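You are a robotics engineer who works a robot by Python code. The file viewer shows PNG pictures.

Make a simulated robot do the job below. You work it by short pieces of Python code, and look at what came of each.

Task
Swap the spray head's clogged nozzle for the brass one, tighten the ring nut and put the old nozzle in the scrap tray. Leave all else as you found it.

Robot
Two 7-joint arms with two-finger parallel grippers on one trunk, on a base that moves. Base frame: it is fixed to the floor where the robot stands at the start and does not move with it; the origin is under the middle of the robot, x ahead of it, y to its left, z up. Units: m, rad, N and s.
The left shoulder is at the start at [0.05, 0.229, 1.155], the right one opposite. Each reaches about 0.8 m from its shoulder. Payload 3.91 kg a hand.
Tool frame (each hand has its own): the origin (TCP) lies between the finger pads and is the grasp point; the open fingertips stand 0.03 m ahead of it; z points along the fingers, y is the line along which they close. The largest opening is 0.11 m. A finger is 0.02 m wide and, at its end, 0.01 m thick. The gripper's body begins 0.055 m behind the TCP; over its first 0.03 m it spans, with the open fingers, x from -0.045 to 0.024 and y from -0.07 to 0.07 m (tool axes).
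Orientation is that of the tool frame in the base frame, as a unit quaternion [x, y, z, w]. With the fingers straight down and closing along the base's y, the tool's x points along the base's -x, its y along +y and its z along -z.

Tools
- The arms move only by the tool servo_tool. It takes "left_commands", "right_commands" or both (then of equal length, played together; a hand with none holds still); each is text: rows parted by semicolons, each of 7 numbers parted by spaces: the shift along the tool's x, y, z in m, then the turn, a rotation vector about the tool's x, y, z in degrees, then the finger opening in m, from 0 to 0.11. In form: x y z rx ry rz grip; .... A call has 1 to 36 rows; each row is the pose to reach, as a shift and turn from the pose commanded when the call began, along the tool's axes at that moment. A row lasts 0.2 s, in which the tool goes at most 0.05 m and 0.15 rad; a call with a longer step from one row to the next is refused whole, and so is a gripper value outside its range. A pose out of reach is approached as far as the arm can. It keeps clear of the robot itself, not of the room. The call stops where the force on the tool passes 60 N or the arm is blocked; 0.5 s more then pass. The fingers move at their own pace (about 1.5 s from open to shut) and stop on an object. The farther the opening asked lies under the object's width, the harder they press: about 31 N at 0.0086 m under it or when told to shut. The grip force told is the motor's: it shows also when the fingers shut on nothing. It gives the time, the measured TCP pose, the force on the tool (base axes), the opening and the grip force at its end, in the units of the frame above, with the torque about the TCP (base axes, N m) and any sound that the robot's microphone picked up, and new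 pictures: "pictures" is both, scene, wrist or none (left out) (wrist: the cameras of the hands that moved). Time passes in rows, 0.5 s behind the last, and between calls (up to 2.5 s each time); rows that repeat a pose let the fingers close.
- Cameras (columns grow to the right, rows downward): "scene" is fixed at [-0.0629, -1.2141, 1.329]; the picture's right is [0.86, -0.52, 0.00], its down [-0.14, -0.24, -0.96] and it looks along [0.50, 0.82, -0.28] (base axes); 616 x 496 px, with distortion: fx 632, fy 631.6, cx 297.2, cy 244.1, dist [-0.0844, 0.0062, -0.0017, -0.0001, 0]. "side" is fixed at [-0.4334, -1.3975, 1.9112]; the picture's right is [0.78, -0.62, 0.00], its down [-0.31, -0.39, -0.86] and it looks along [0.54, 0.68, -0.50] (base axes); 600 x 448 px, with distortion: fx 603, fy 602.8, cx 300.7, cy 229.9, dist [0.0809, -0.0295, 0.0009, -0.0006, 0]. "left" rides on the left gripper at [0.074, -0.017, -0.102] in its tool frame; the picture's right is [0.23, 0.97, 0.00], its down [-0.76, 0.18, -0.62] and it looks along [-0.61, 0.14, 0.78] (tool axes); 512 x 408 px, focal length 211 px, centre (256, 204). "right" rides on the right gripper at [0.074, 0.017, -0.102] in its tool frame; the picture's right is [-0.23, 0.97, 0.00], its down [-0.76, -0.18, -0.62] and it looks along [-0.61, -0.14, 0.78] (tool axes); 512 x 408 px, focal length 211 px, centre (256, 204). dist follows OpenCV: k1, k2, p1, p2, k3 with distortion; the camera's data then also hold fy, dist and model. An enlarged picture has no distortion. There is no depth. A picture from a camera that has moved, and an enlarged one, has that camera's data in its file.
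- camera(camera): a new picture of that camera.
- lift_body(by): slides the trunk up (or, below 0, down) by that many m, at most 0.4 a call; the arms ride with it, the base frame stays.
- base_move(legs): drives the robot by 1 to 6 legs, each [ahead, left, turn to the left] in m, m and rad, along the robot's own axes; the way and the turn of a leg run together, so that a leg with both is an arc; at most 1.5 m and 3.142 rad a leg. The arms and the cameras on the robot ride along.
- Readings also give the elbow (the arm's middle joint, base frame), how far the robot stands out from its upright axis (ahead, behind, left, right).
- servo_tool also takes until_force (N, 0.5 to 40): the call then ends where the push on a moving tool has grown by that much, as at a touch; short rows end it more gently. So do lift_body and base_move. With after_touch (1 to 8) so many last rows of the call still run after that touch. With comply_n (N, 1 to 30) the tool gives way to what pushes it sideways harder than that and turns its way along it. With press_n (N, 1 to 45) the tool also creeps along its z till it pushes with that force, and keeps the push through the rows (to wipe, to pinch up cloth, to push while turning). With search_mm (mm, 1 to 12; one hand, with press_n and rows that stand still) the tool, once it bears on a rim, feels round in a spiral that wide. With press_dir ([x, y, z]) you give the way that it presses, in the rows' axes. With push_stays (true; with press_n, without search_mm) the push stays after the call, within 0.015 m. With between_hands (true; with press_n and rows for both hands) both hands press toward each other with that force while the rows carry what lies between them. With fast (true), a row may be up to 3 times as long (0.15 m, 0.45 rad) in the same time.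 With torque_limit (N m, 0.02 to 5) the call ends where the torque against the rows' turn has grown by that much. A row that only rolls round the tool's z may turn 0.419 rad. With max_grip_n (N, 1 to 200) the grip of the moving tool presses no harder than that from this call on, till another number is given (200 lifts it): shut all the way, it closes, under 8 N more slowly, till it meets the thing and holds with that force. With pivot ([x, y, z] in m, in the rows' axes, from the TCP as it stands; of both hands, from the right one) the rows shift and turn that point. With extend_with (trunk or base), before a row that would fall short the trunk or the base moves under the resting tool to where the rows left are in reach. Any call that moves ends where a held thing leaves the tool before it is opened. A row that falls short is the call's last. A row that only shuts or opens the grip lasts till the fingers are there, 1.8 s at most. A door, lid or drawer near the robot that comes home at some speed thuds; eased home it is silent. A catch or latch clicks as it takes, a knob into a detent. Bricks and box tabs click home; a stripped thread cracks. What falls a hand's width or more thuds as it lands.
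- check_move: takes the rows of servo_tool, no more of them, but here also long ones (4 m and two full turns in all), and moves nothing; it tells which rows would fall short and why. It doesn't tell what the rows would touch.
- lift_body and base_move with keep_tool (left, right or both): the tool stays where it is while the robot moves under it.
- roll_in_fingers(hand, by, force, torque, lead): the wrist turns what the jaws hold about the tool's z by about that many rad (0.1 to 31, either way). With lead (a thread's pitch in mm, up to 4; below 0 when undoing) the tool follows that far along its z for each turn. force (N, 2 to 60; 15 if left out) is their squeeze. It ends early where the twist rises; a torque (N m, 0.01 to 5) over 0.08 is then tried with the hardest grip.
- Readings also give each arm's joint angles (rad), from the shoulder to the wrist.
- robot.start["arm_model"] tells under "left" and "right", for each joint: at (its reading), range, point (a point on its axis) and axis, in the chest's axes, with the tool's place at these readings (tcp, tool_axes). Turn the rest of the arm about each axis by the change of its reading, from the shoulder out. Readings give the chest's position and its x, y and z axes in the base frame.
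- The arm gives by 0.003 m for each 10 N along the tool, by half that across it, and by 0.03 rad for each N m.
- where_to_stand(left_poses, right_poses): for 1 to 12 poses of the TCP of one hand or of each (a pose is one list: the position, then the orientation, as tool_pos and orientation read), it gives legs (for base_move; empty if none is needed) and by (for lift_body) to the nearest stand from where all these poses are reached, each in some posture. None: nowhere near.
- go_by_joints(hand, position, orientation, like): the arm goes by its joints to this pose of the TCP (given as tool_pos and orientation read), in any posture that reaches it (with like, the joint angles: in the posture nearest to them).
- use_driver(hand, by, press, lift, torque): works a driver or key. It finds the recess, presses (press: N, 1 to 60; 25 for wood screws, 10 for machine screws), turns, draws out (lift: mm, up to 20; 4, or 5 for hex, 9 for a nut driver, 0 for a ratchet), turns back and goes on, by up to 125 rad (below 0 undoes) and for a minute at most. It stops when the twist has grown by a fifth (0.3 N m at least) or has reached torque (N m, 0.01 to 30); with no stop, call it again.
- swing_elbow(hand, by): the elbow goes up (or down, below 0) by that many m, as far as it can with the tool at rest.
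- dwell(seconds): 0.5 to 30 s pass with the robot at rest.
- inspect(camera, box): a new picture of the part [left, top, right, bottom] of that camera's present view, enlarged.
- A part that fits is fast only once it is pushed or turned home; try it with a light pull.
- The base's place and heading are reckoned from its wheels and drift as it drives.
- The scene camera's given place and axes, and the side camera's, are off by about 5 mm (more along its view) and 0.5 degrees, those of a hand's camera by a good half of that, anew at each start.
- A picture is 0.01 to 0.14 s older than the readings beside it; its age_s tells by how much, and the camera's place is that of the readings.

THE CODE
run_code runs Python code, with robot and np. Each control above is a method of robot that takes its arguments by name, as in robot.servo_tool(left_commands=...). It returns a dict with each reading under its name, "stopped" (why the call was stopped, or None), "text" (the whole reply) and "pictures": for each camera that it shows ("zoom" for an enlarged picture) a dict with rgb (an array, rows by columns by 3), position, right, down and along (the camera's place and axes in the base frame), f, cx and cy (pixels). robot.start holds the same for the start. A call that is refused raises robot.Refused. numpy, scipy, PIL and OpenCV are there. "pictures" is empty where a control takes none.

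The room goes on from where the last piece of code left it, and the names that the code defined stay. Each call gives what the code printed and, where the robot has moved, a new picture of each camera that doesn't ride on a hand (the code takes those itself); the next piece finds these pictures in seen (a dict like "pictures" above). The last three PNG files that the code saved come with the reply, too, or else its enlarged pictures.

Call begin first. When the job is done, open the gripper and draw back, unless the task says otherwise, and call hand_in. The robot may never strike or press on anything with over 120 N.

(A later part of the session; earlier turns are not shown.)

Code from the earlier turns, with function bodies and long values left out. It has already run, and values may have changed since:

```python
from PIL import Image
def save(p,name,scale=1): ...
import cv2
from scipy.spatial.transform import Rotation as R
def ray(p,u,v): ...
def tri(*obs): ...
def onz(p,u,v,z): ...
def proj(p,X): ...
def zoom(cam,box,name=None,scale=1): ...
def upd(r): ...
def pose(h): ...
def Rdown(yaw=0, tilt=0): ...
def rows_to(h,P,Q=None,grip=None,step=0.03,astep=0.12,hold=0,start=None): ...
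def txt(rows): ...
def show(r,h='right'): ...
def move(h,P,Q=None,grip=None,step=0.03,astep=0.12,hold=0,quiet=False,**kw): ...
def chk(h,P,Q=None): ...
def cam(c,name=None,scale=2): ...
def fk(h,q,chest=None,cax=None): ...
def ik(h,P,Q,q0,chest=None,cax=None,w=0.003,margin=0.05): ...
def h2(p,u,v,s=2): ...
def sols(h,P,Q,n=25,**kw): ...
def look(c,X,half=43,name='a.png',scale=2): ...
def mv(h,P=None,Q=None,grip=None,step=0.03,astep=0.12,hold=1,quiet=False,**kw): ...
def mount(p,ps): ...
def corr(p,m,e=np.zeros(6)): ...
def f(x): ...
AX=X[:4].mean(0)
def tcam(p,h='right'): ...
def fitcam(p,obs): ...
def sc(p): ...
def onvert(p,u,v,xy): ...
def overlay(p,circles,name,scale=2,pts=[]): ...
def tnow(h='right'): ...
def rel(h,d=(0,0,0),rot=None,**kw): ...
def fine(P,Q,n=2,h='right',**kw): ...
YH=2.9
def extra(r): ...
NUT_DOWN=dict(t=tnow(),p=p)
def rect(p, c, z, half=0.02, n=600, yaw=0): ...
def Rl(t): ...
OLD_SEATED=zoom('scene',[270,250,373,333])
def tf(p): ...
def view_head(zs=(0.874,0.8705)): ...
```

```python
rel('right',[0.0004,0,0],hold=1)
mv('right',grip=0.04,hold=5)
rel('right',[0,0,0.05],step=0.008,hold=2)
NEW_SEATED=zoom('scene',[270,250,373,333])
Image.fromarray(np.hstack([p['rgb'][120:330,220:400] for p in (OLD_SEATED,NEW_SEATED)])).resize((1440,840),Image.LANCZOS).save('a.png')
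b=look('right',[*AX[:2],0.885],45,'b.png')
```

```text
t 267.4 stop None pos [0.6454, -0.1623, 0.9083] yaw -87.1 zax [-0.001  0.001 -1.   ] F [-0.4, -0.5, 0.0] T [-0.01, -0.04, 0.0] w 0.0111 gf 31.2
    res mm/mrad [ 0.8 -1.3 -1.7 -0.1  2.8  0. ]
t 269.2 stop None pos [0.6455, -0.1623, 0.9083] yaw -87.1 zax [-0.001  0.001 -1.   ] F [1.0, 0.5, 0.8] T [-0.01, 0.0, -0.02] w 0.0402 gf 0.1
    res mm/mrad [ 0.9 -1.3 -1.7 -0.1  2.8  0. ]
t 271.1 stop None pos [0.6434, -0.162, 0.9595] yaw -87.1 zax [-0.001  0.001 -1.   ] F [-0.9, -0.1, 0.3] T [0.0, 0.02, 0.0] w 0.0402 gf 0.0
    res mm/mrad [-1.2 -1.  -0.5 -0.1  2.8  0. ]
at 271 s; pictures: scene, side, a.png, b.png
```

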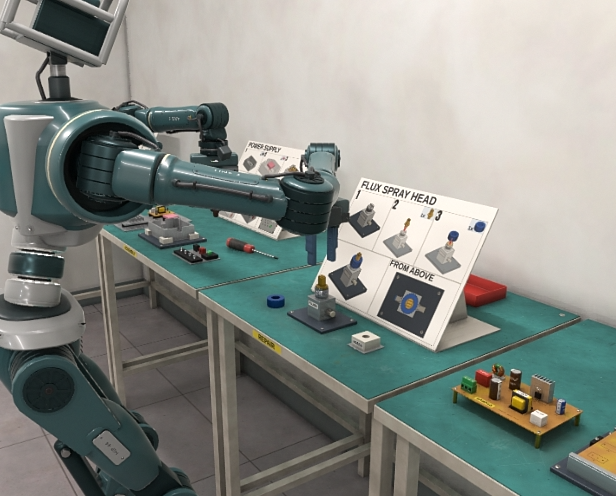

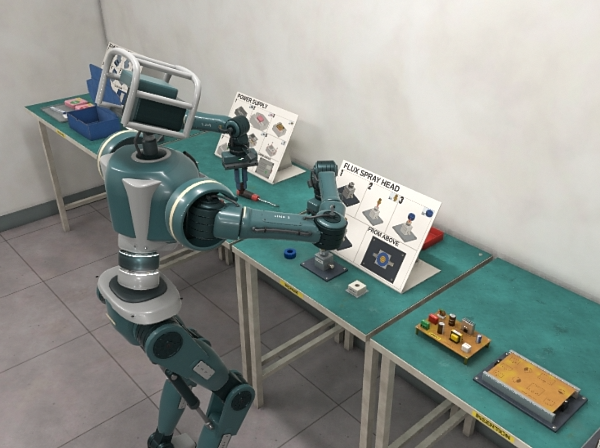

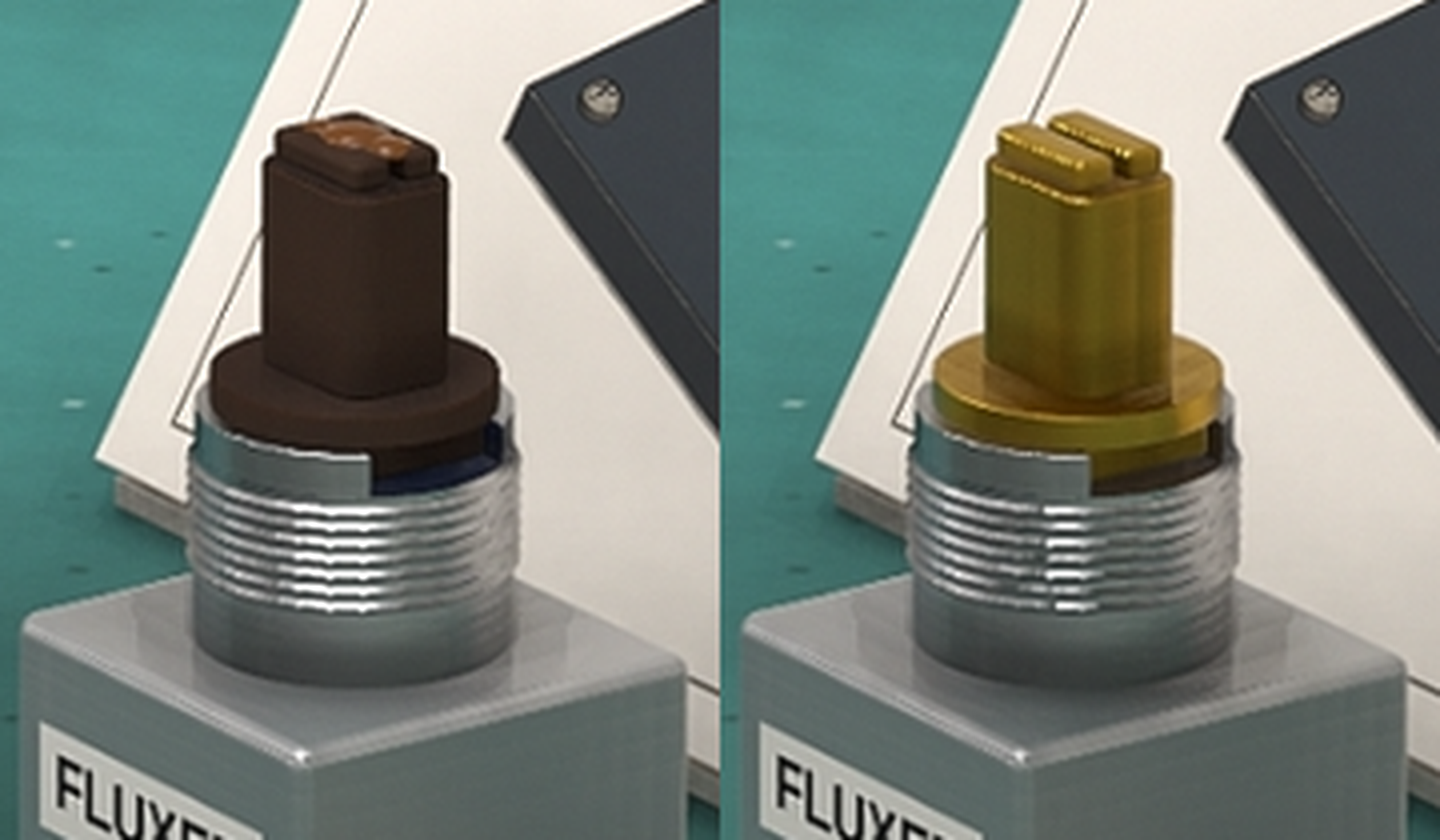

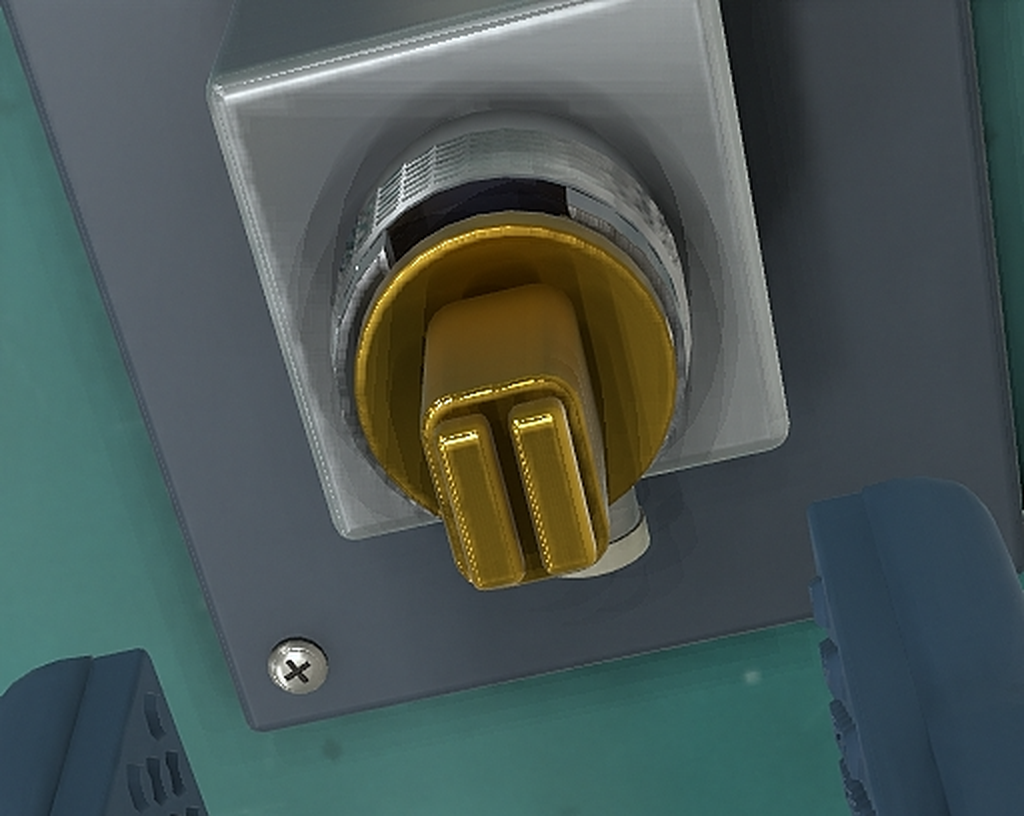

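```python
mv('left',[0.53,0.22,1.03],step=0.02)
NP=NUT_DOWN['t'][0];print(NP)
mv('right',[0.62,-0.10,0.96],Rdown(-20),grip=0.06,step=0.025)
mv('right',[NP[0],NP[1],0.93],Rdown(22.6),step=0.02)
mv('right',[NP[0],NP[1],0.865],step=0.015,hold=3)
fine([NP[0],NP[1],0.865],Rdown(22.6),n=1)
def view_nut(ztop):
    P,Q=tnow();print('tool',P.round(4),Q.as_matrix()[:,2].round(4))
    b=look('right',[P[0],P[1],ztop],80,None)
    im=rect(tf(b),[0,0],ztop-P[2],half=0.03,n=720).copy()
    cv2.circle(im,(360,360),240,(255,0,0),1);cv2.circle(im,(360,360),123,(255,0,0),1)
    return im
im0=rect(tf(NUT_DOWN['p']),[0,0],0.819-NP[2],half=0.03,n=720).copy();cv2.circle(im0,(360,360),240,(255,0,0),1);cv2.circle(im0,(360,360),123,(255,0,0),1)
Image.fromarray(np.hstack([im0,view_nut(0.819)])).save('a.png')
```

```text
t 272.3 stop None pos [0.5275, 0.2186, 1.0282] yaw 70.2 zax [-0.    -0.003 -1.   ] F [-0.3, 0.1, -0.5] T [0.0, -0.02, 0.01] w 0.0109 gf 30.8
    res mm/mrad [-2.5 -1.4 -1.8 -2.8  0.5  3.7]
[ 0.60178709 -0.03331932  0.8309178 ]
t 274.7 stop None pos [0.6213, -0.0997, 0.9598] yaw -20.0 zax [ 0.002 -0.002 -1.   ] F [1.5, 0.6, -0.1] T [0.02, -0.02, -0.02] w 0.0601 gf 0.1
    res mm/mrad [ 1.3  0.3 -0.2 -2.3 -1.6 -0.6]
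t 276.5 stop None pos [0.603, -0.0327, 0.9309] yaw 22.8 zax [-0.001 -0.004 -1.   ] F [-0.1, -0.1, 0.4] T [-0.01, 0.03, -0.01] w 0.0601 gf 0.0
    res mm/mrad [ 1.2  0.6  0.9 -4.3  1.2  4.3]
t 278.2 stop None pos [0.6012, -0.0338, 0.8644] yaw 22.5 zax [-0.002 -0.002 -1.   ] F [-0.9, -0.1, -0.1] T [0.03, 0.01, -0.03] w 0.0601 gf 0.1
    res mm/mrad [-0.6 -0.5 -0.6 -2.4  1.6 -2. ]
err mm [-0.7  0.6 -1.2] mrad [ 5.7 -3.5  1.5]
tool [ 0.6011 -0.0327  0.8638] [ 0.0035  0.0057 -1.    ]
at 279 s; pictures: scene, side, a.png
```

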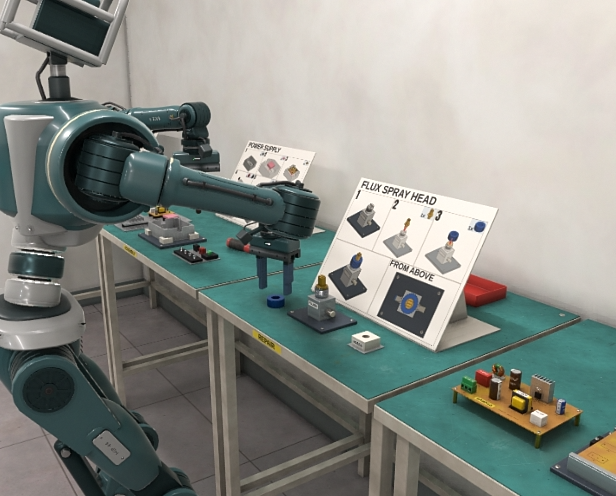

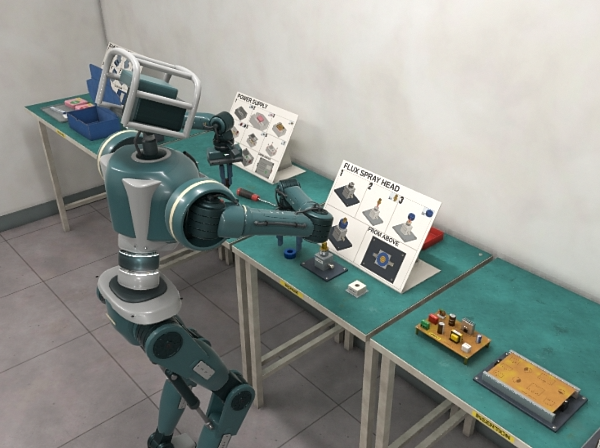

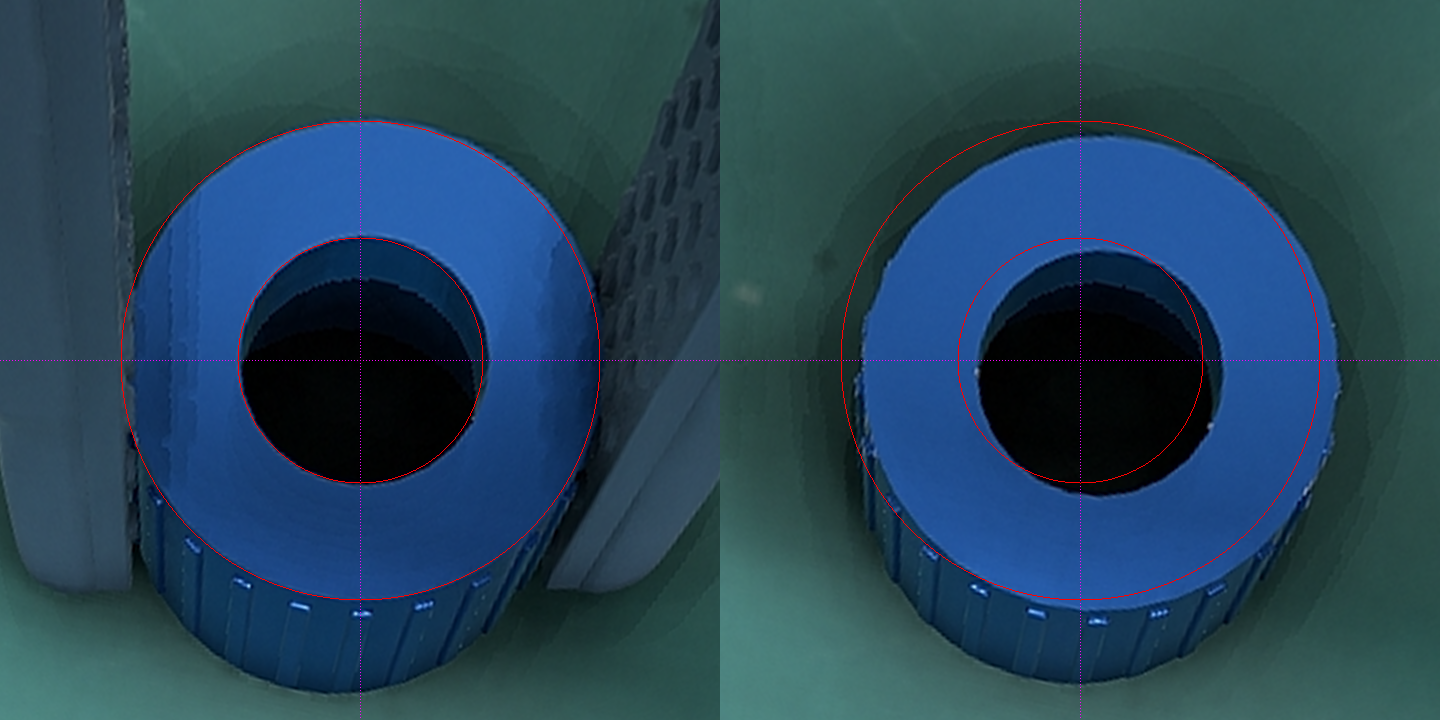

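```python
d=R.from_euler('z',22.6,degrees=True).apply([-0.0009,-0.0012,0])
rel('right',d,rot=[-0.004,0.0025,0],hold=1)
rel('right',[0,0,-0.0315],step=0.004,hold=3,until_force=4)
Image.fromarray(np.hstack([im0,view_nut(0.819)])).save('a.png')
```

```text
t 279.6 stop None pos [0.6015, -0.0339, 0.8638] yaw 22.6 zax [-0.001 -0.004 -1.   ] F [-0.5, -0.1, 0.4] T [0.02, 0.01, -0.01] w 0.0601 gf 0.1
    res mm/mrad [-1.1 -0.  -0.6 -4.3 -0.2  1.6]
t 282.0 stop None pos [0.6019, -0.0327, 0.8331] yaw 22.6 zax [-0.001 -0.004 -1.   ] F [-0.7, -0.5, -0.1] T [0.01, 0.0, -0.02] w 0.0601 gf 0.0
    res mm/mrad [-0.7  1.2  0.2 -4.3 -0.2  1.6]
tool [ 0.6013 -0.0336  0.8336] [-2.0e-04 -1.7e-03 -1.0e+00]
at 282 s; pictures: scene, side, a.png
```

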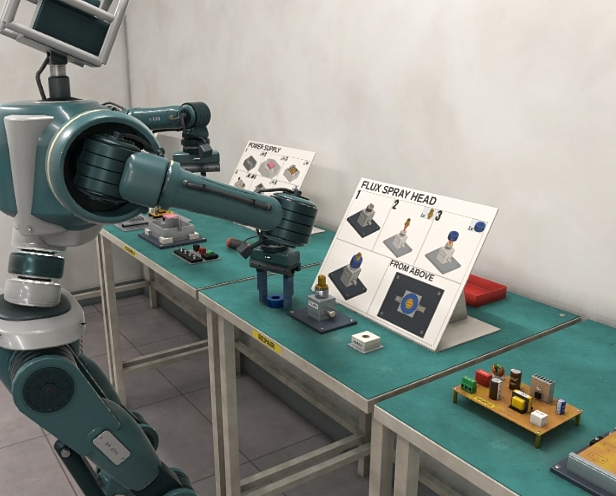

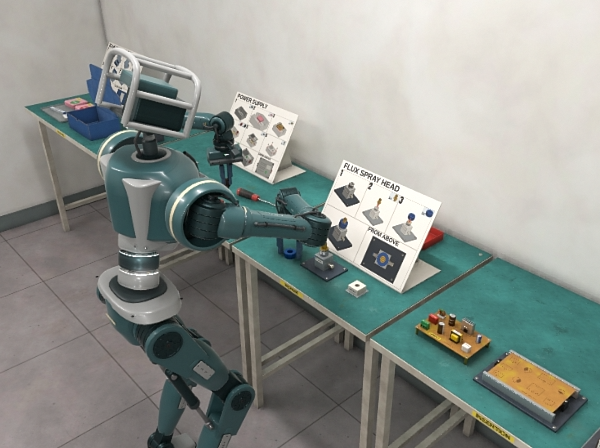

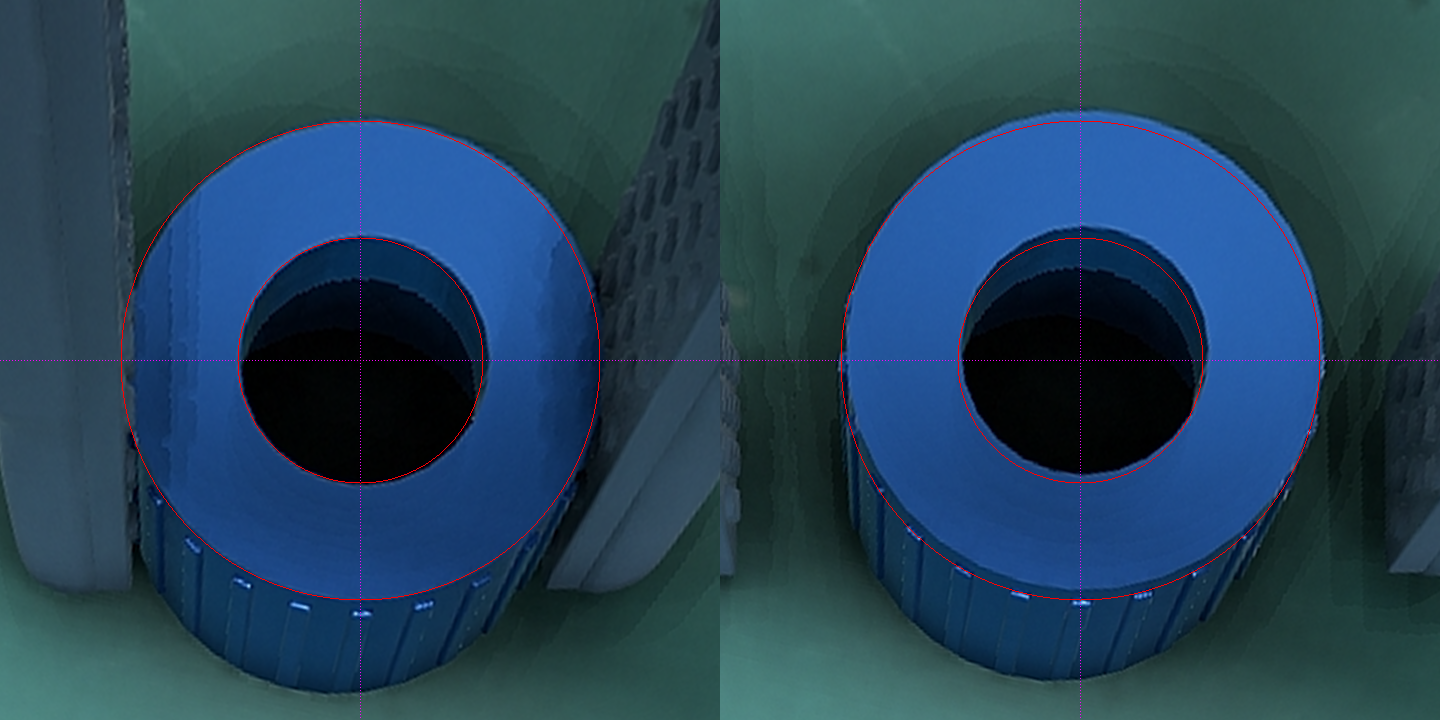

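```python
d=R.from_euler('z',22.6,degrees=True).apply([0.0004,0,-0.0005])
rel('right',d,grip=0.046,hold=3)
mv('right',grip=0.0,hold=7,max_grip_n=22)
ZG=tnow()[0][2];print(ZG)
rel('right',[0,0,0.02],step=0.005)
rel('right',[0,0,0.105],step=0.02)
mv('right',[*AX[:2],0.957],Rdown(22.6),step=0.018,hold=3)
fine([*AX[:2],0.957],Rdown(22.6),n=1)
rel('right',[0,0,-0.021],step=0.004,hold=3,until_force=3)
P,Q=tnow();print(P,Q.as_matrix()[:,2])
def ring(im,rs,n=720,half=0.03):
    im=im.copy()
    for r_ in rs: cv2.circle(im,(n//2,n//2),int(round(r_/half*n/2)),(255,0,0),1)
    return im
b=look('right',[*AX[:2],0.90],85,None)
Image.fromarray(np.hstack([ring(rect(tf(b),[0,0],0.819-ZG,half=0.03,n=720),[0.02,0.01025]),ring(rect(tf(b),[0,0],0.8528-P[2],half=0.03,n=720),[0.014])])).save('b.png')
s=zoom('scene',[270,240,373,323],'a.png',2)
```

```text
t 283.6 stop None pos [0.6026, -0.0339, 0.832] yaw 22.6 zax [-0.001 -0.004 -1.   ] F [-1.2, -0.3, 0.6] T [-0.01, 0.0, 0.0] w 0.0461 gf 0.0
    res mm/mrad [-0.4 -0.2 -0.4 -4.3 -0.2  1.6]
t 285.8 stop None pos [0.6027, -0.0339, 0.832] yaw 22.6 zax [-0.001 -0.004 -1.   ] F [0.4, -0.2, 0.7] T [0.01, -0.01, 0.01] w 0.0384 gf 18.5
    res mm/mrad [-0.3 -0.2 -0.4 -4.3 -0.2  1.6]
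0.831402781910207
t 287.2 stop None pos [0.604, -0.0352, 0.8514] yaw 22.6 zax [-0.001 -0.004 -1.   ] F [-0.4, 0.0, 0.0] T [0.02, -0.01, 0.02] w 0.0384 gf 18.8
    res mm/mrad [ 1.  -1.5 -1.  -4.3 -0.2  1.6]
t 288.7 stop None pos [0.6035, -0.0302, 0.958] yaw 22.6 zax [-0.001 -0.004 -1.   ] F [0.4, -0.2, 0.4] T [-0.03, -0.02, 0.01] w 0.0384 gf 19.1
    res mm/mrad [ 0.5  3.5  0.6 -4.3 -0.2  1.6]
t 291.0 stop None pos [0.6435, -0.1625, 0.9553] yaw 22.6 zax [-0.001 -0.004 -1.   ] F [0.1, -0.1, -0.7] T [0.01, 0.02, 0.03] w 0.0384 gf 17.6
    res mm/mrad [-0.2 -1.1 -1.7 -4.3  1.2 -0. ]
err mm [ 0.9  1.2 -0.8] mrad [ 1.   1.1 -1.8]
t 294.0 stop None pos [0.6457, -0.1604, 0.9351] yaw 22.5 zax [ 0.  0. -1.] F [0.3, 0.0, -0.3] T [-0.01, -0.01, 0.02] w 0.0384 gf 18.6
    res mm/mrad [ 0.6 -0.5 -2.4 -2.2  1.4  1.3]
[ 0.64565604 -0.16004224  0.93655204] [-1.05205725e-03  4.67238495e-04 -9.99999337e-01]
at 294 s; pictures: scene, side, b.png, a.png
```

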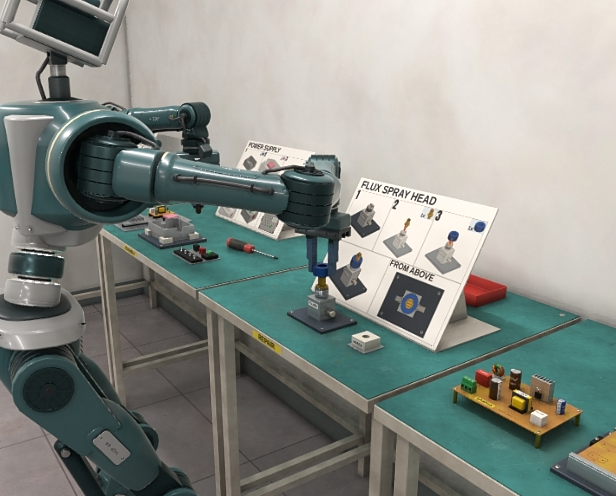

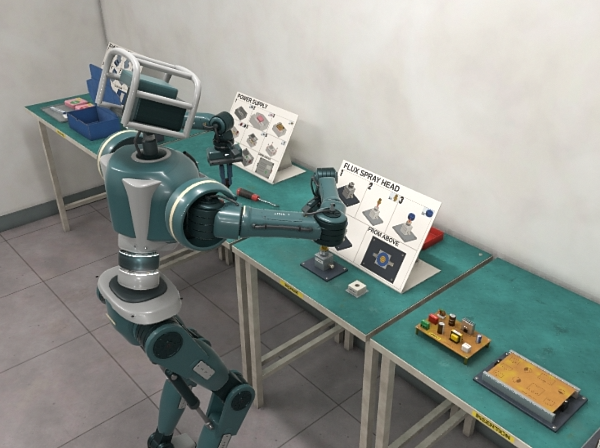

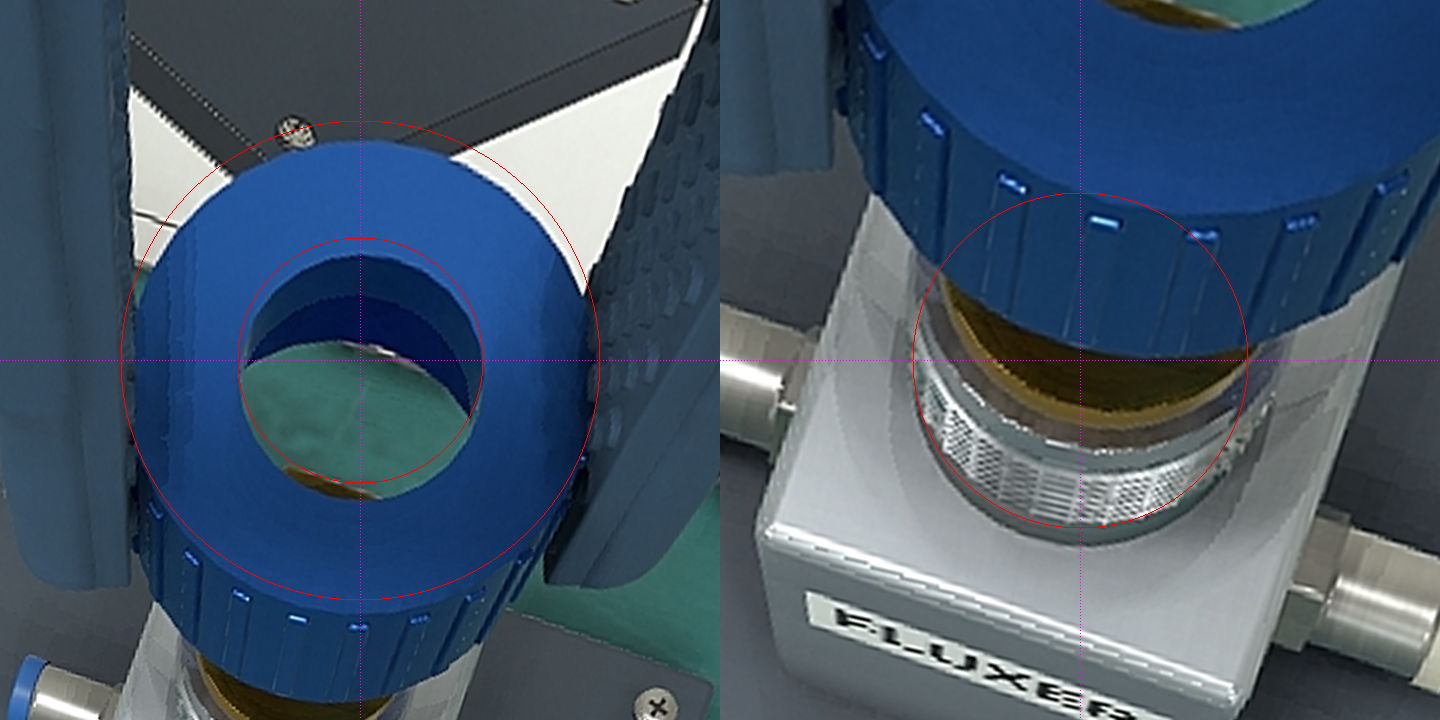

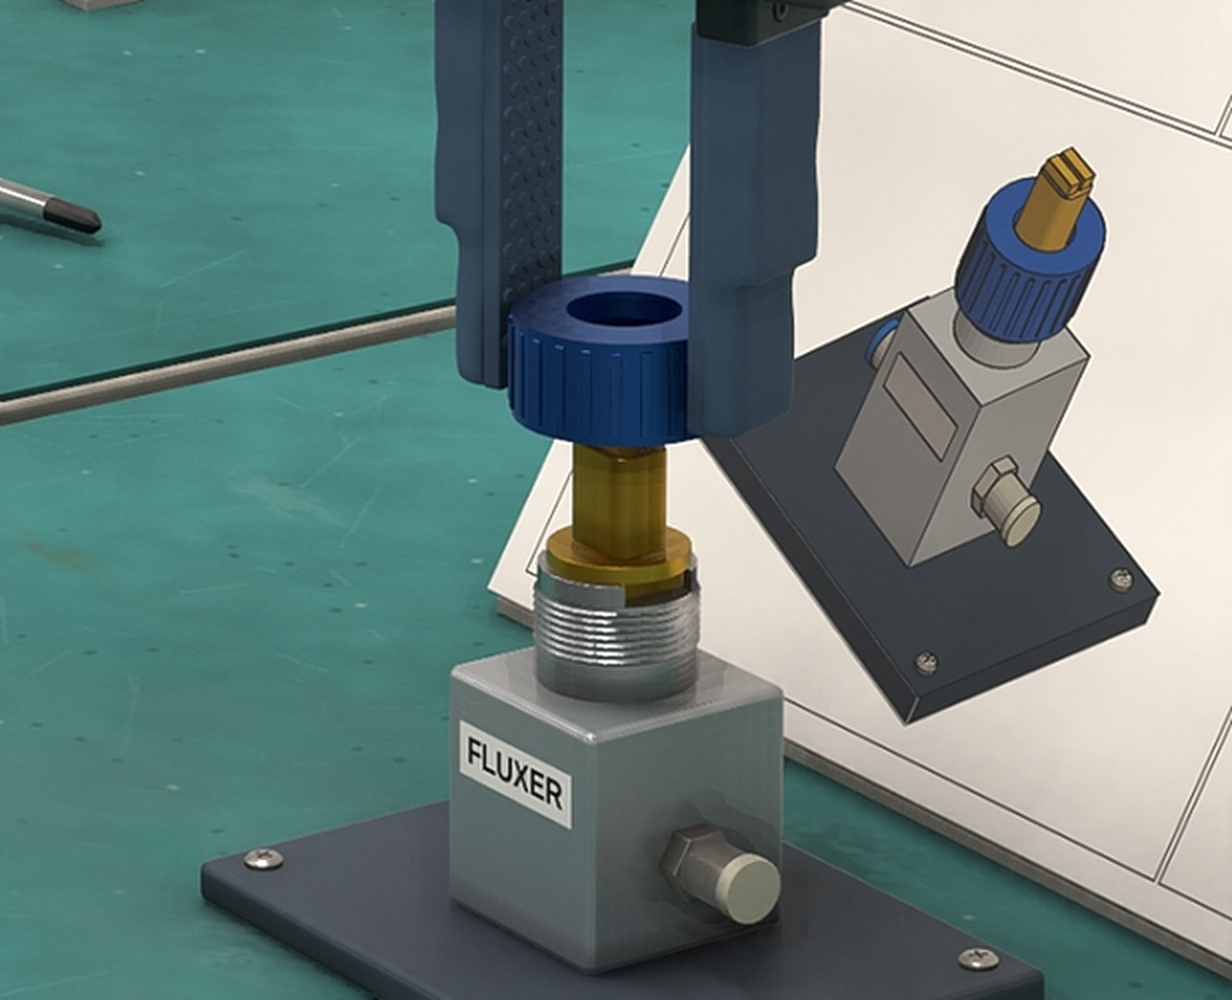

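```python
rel('right',[-0.0019,-0.0005,0],hold=1)
r=rel('right',[0,0,-0.02],step=0.002,hold=2,until_force=3)
def view2():
    P,Q=tnow();print(P.round(4),Q.as_matrix()[:,2].round(4))
    b=look('right',[*AX[:2],0.885],85,None)
    Image.fromarray(np.hstack([ring(rect(tf(b),[0,0],-0.0143,half=0.03,n=720),[0.02,0.01025]),ring(rect(tf(b),[0,0],0.8528-P[2],half=0.03,n=720),[0.014])])).save('b.png')
    return zoom('scene',[270,240,373,323],'a.png',2)
s=view2()
```

```text
t 294.5 stop None pos [0.6442, -0.1597, 0.9356] yaw 22.4 zax [ 0.  0. -1.] F [0.3, -0.8, -0.6] T [0.03, 0.04, -0.01] w 0.0384 gf 18.1
    res mm/mrad [ 1.   0.7 -1.9 -2.2  1.4 -0.7]
t 297.3 stop None pos [0.6429, -0.1595, 0.9187] yaw 22.5 zax [-0.     0.002 -1.   ] F [-0.6, -0.1, -0.7] T [0.02, -0.01, -0.01] w 0.0384 gf 18.4
    res mm/mrad [-0.3  0.9  1.2 -0.2  1.8  1.3]
[ 0.6419 -0.1594  0.9183] [ 5.e-04  3.e-04 -1.e+00]
at 297 s; pictures: scene, side, b.png, a.png
```

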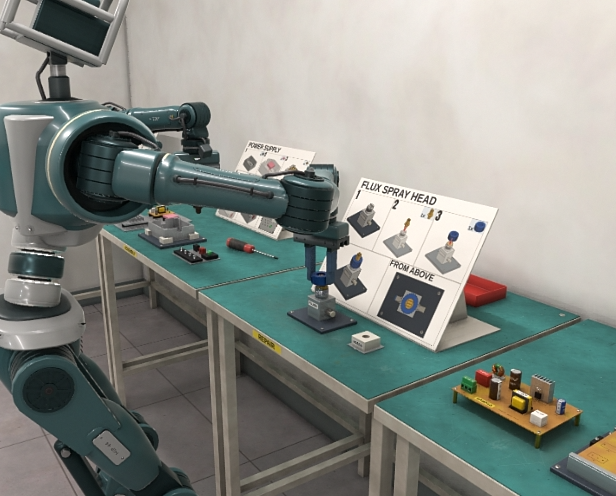

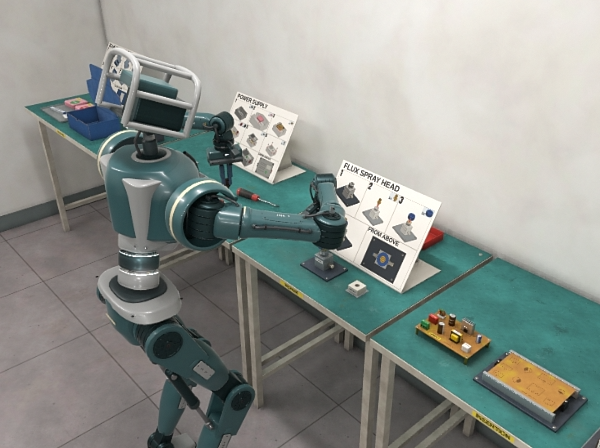

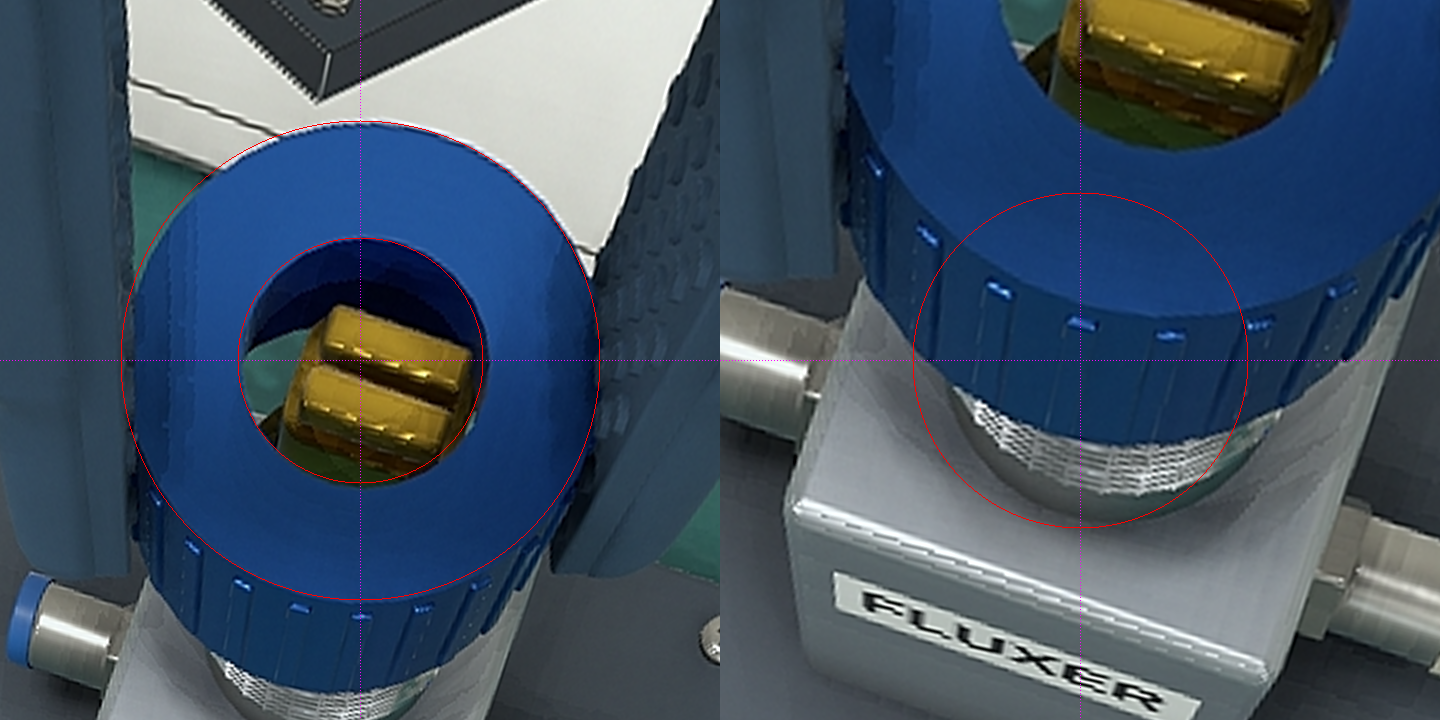

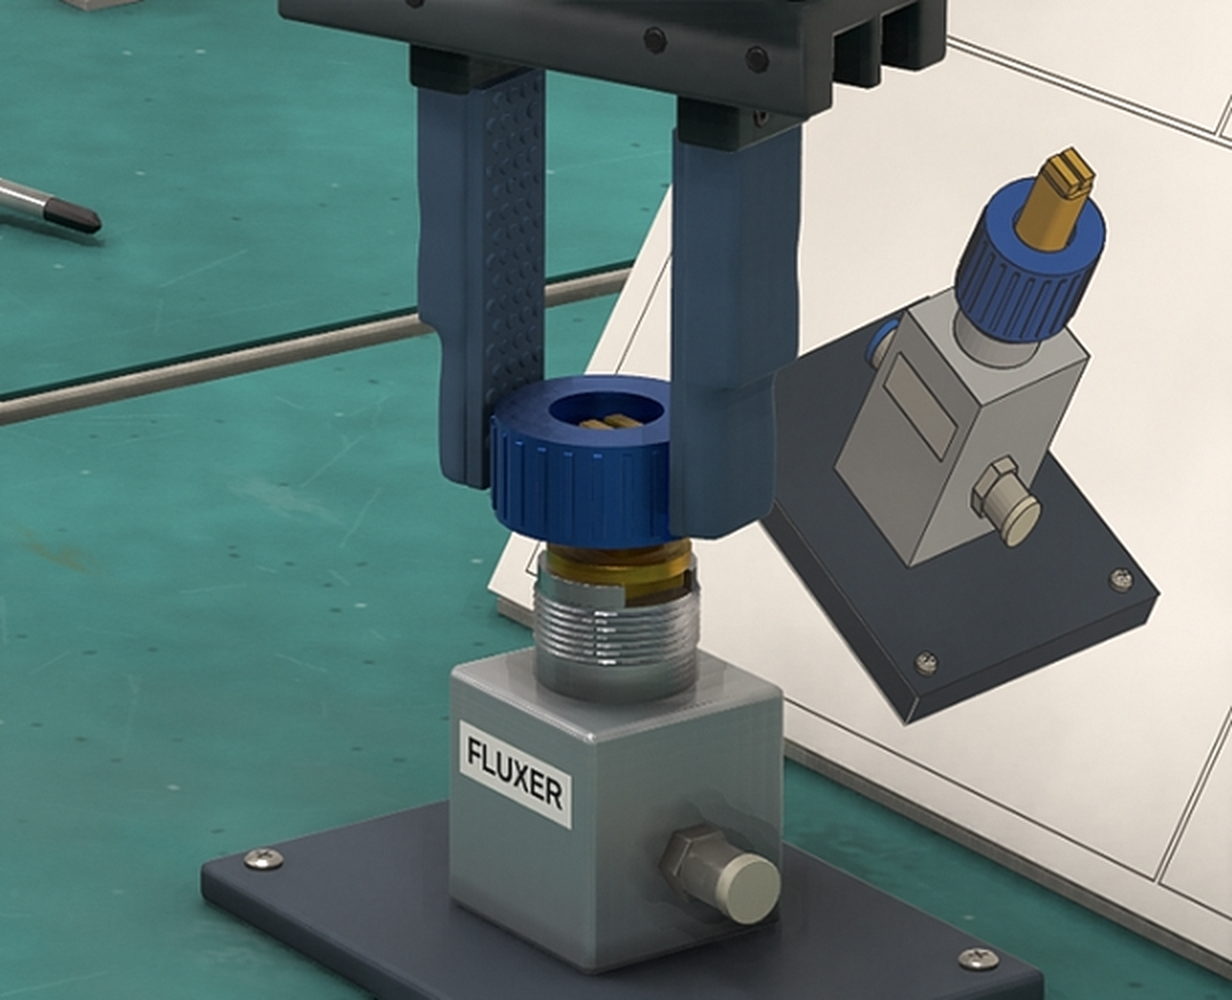

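```python
rel('right',[0.0013,-0.0015,0],hold=2)
r=rel('right',[0,0,-0.005],step=0.001,hold=1,until_force=3)
s=view2()
```

```text
t 298.0 stop None pos [0.6447, -0.1609, 0.9169] yaw 22.4 zax [-0.     0.002 -1.   ] F [0.2, 0.5, -0.6] T [0.0, -0.02, -0.05] w 0.0384 gf 18.4
    res mm/mrad [ 0.2  1.  -0.6 -0.2  1.8 -0.7]
t 299.6 stop None pos [0.6431, -0.1625, 0.9106] yaw 22.4 zax [ 0.  0. -1.] F [0.5, 0.7, -0.1] T [0.03, 0.02, -0.02] w 0.0384 gf 18.2
    res mm/mrad [-1.4 -0.6 -1.9 -2.2  1.4 -0.7]
[ 0.6438 -0.1615  0.9118] [-3.e-04  4.e-04 -1.e+00]
at 300 s; pictures: scene, side, b.png, a.png
```

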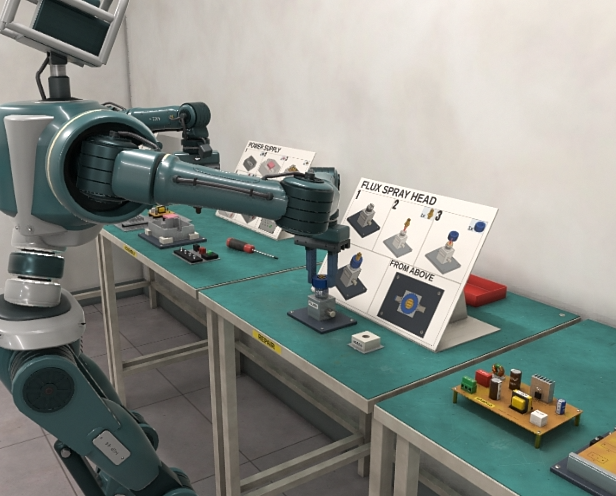

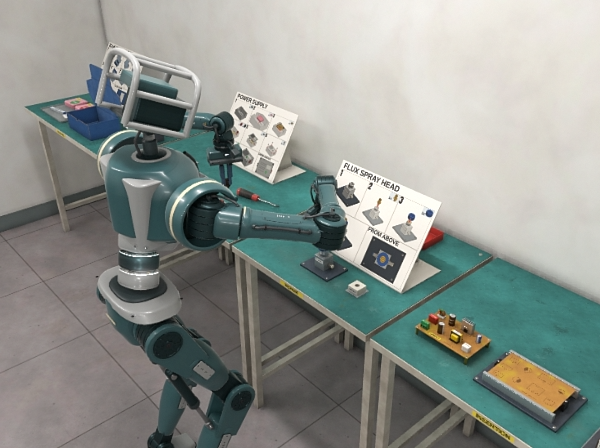

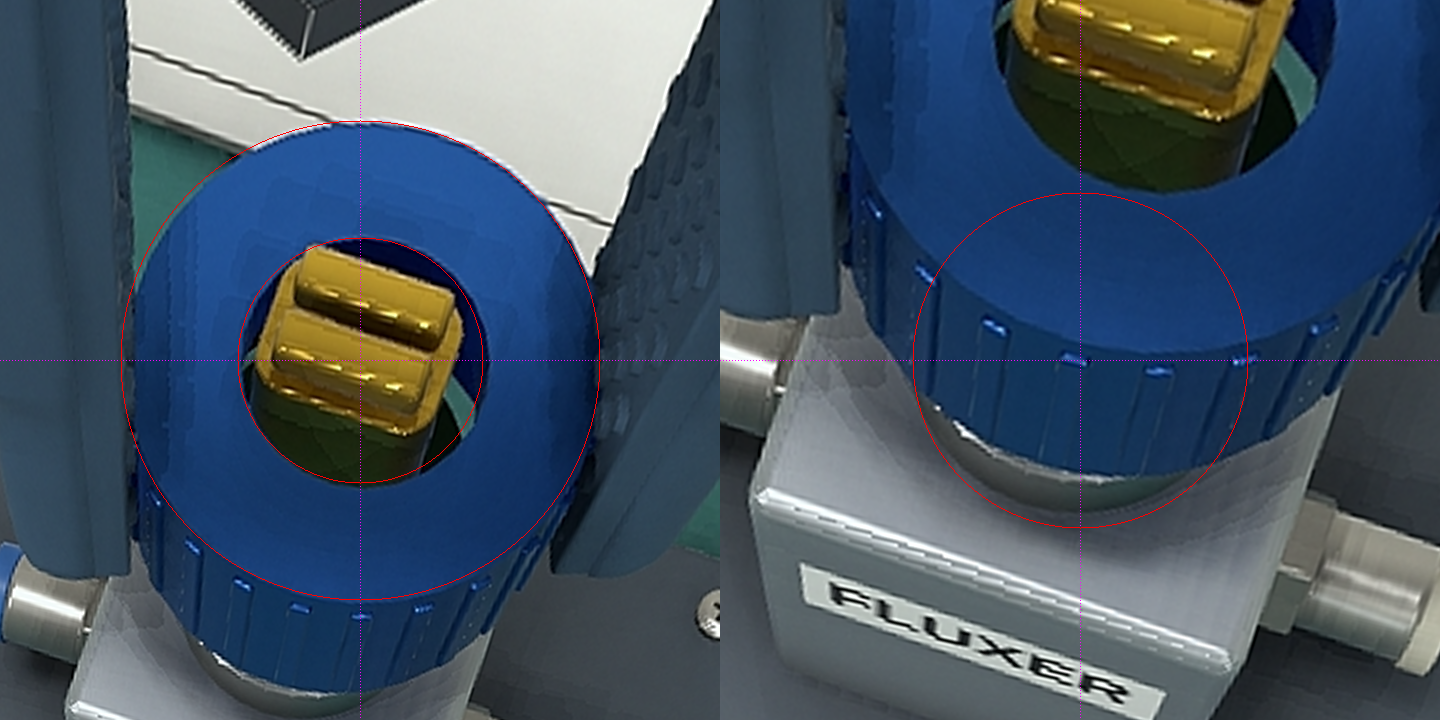

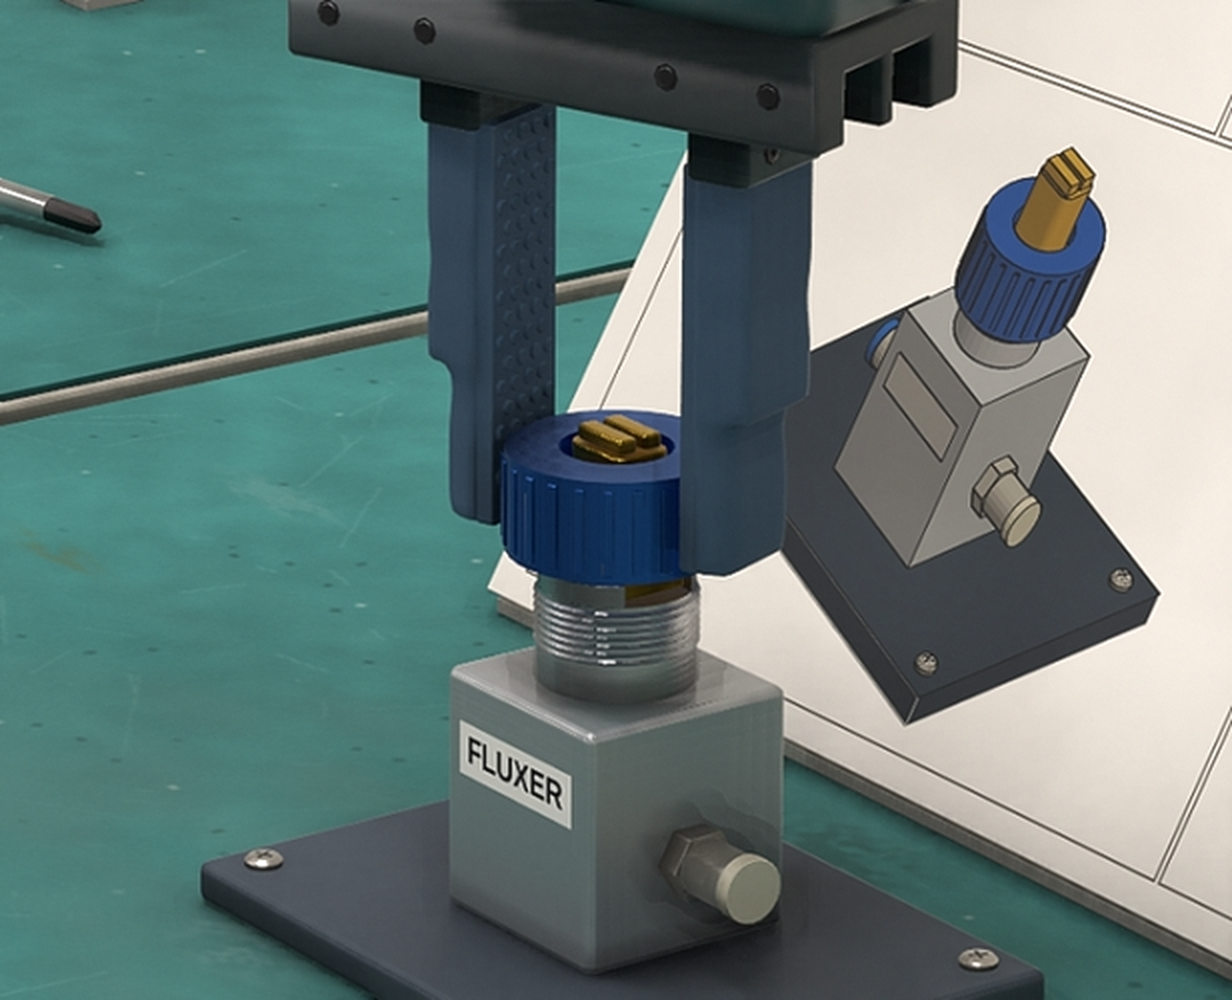

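```python
rel('right',[0.0004,0.0004,0],hold=1)
for i in range(5):
    r=rel('right',[0,0,-0.003],step=0.001,hold=1,until_force=3)
    if r['stopped']: break
s=view2()
```

```text
t 300.1 stop None pos [0.6434, -0.1607, 0.9127] yaw 22.4 zax [-0.     0.002 -1.   ] F [0.4, 0.4, 0.0] T [0.01, -0.01, 0.02] w 0.0384 gf 18.4
    res mm/mrad [-1.5  0.8  0.2 -0.2  1.8 -0.7]
t 301.3 stop None pos [0.6445, -0.1598, 0.9089] yaw 22.5 zax [ 0.  0. -1.] F [-0.4, 0.3, 0.3] T [0.01, 0.01, 0.01] w 0.0384 gf 18.2
    res mm/mrad [-0.4  1.7 -0.6 -2.2  1.4  1.3]
t 302.5 stop None pos [0.6458, -0.1594, 0.9056] yaw 22.5 zax [-0.     0.002 -1.   ] F [-0.4, -0.4, -0.2] T [-0.03, 0.01, 0.01] w 0.0384 gf 18.4
    res mm/mrad [ 0.9  2.1 -0.9 -0.2  1.8  1.3]
t 304.2 stop stopped in row 5 (right hand): the force on the tool changed by as much as was asked; the commanded pose now lies on the row's line, as far along as the tool got pos [0.6442, -0.1606, 0.9023] yaw 22.5 zax [-0.002  0.002 -1.   ] F [-0.8, 0.9, 0.6] T [-0.01, 0.09, 0.04] w 0.0384 gf 18.7
    res mm/mrad [-0.7  0.9 -1.2 -0.6  3.8  1.3]
[ 0.6439 -0.1609  0.9034] [-3.e-03  6.e-04 -1.e+00]
at 304 s; pictures: scene, side, b.png, a.png
```

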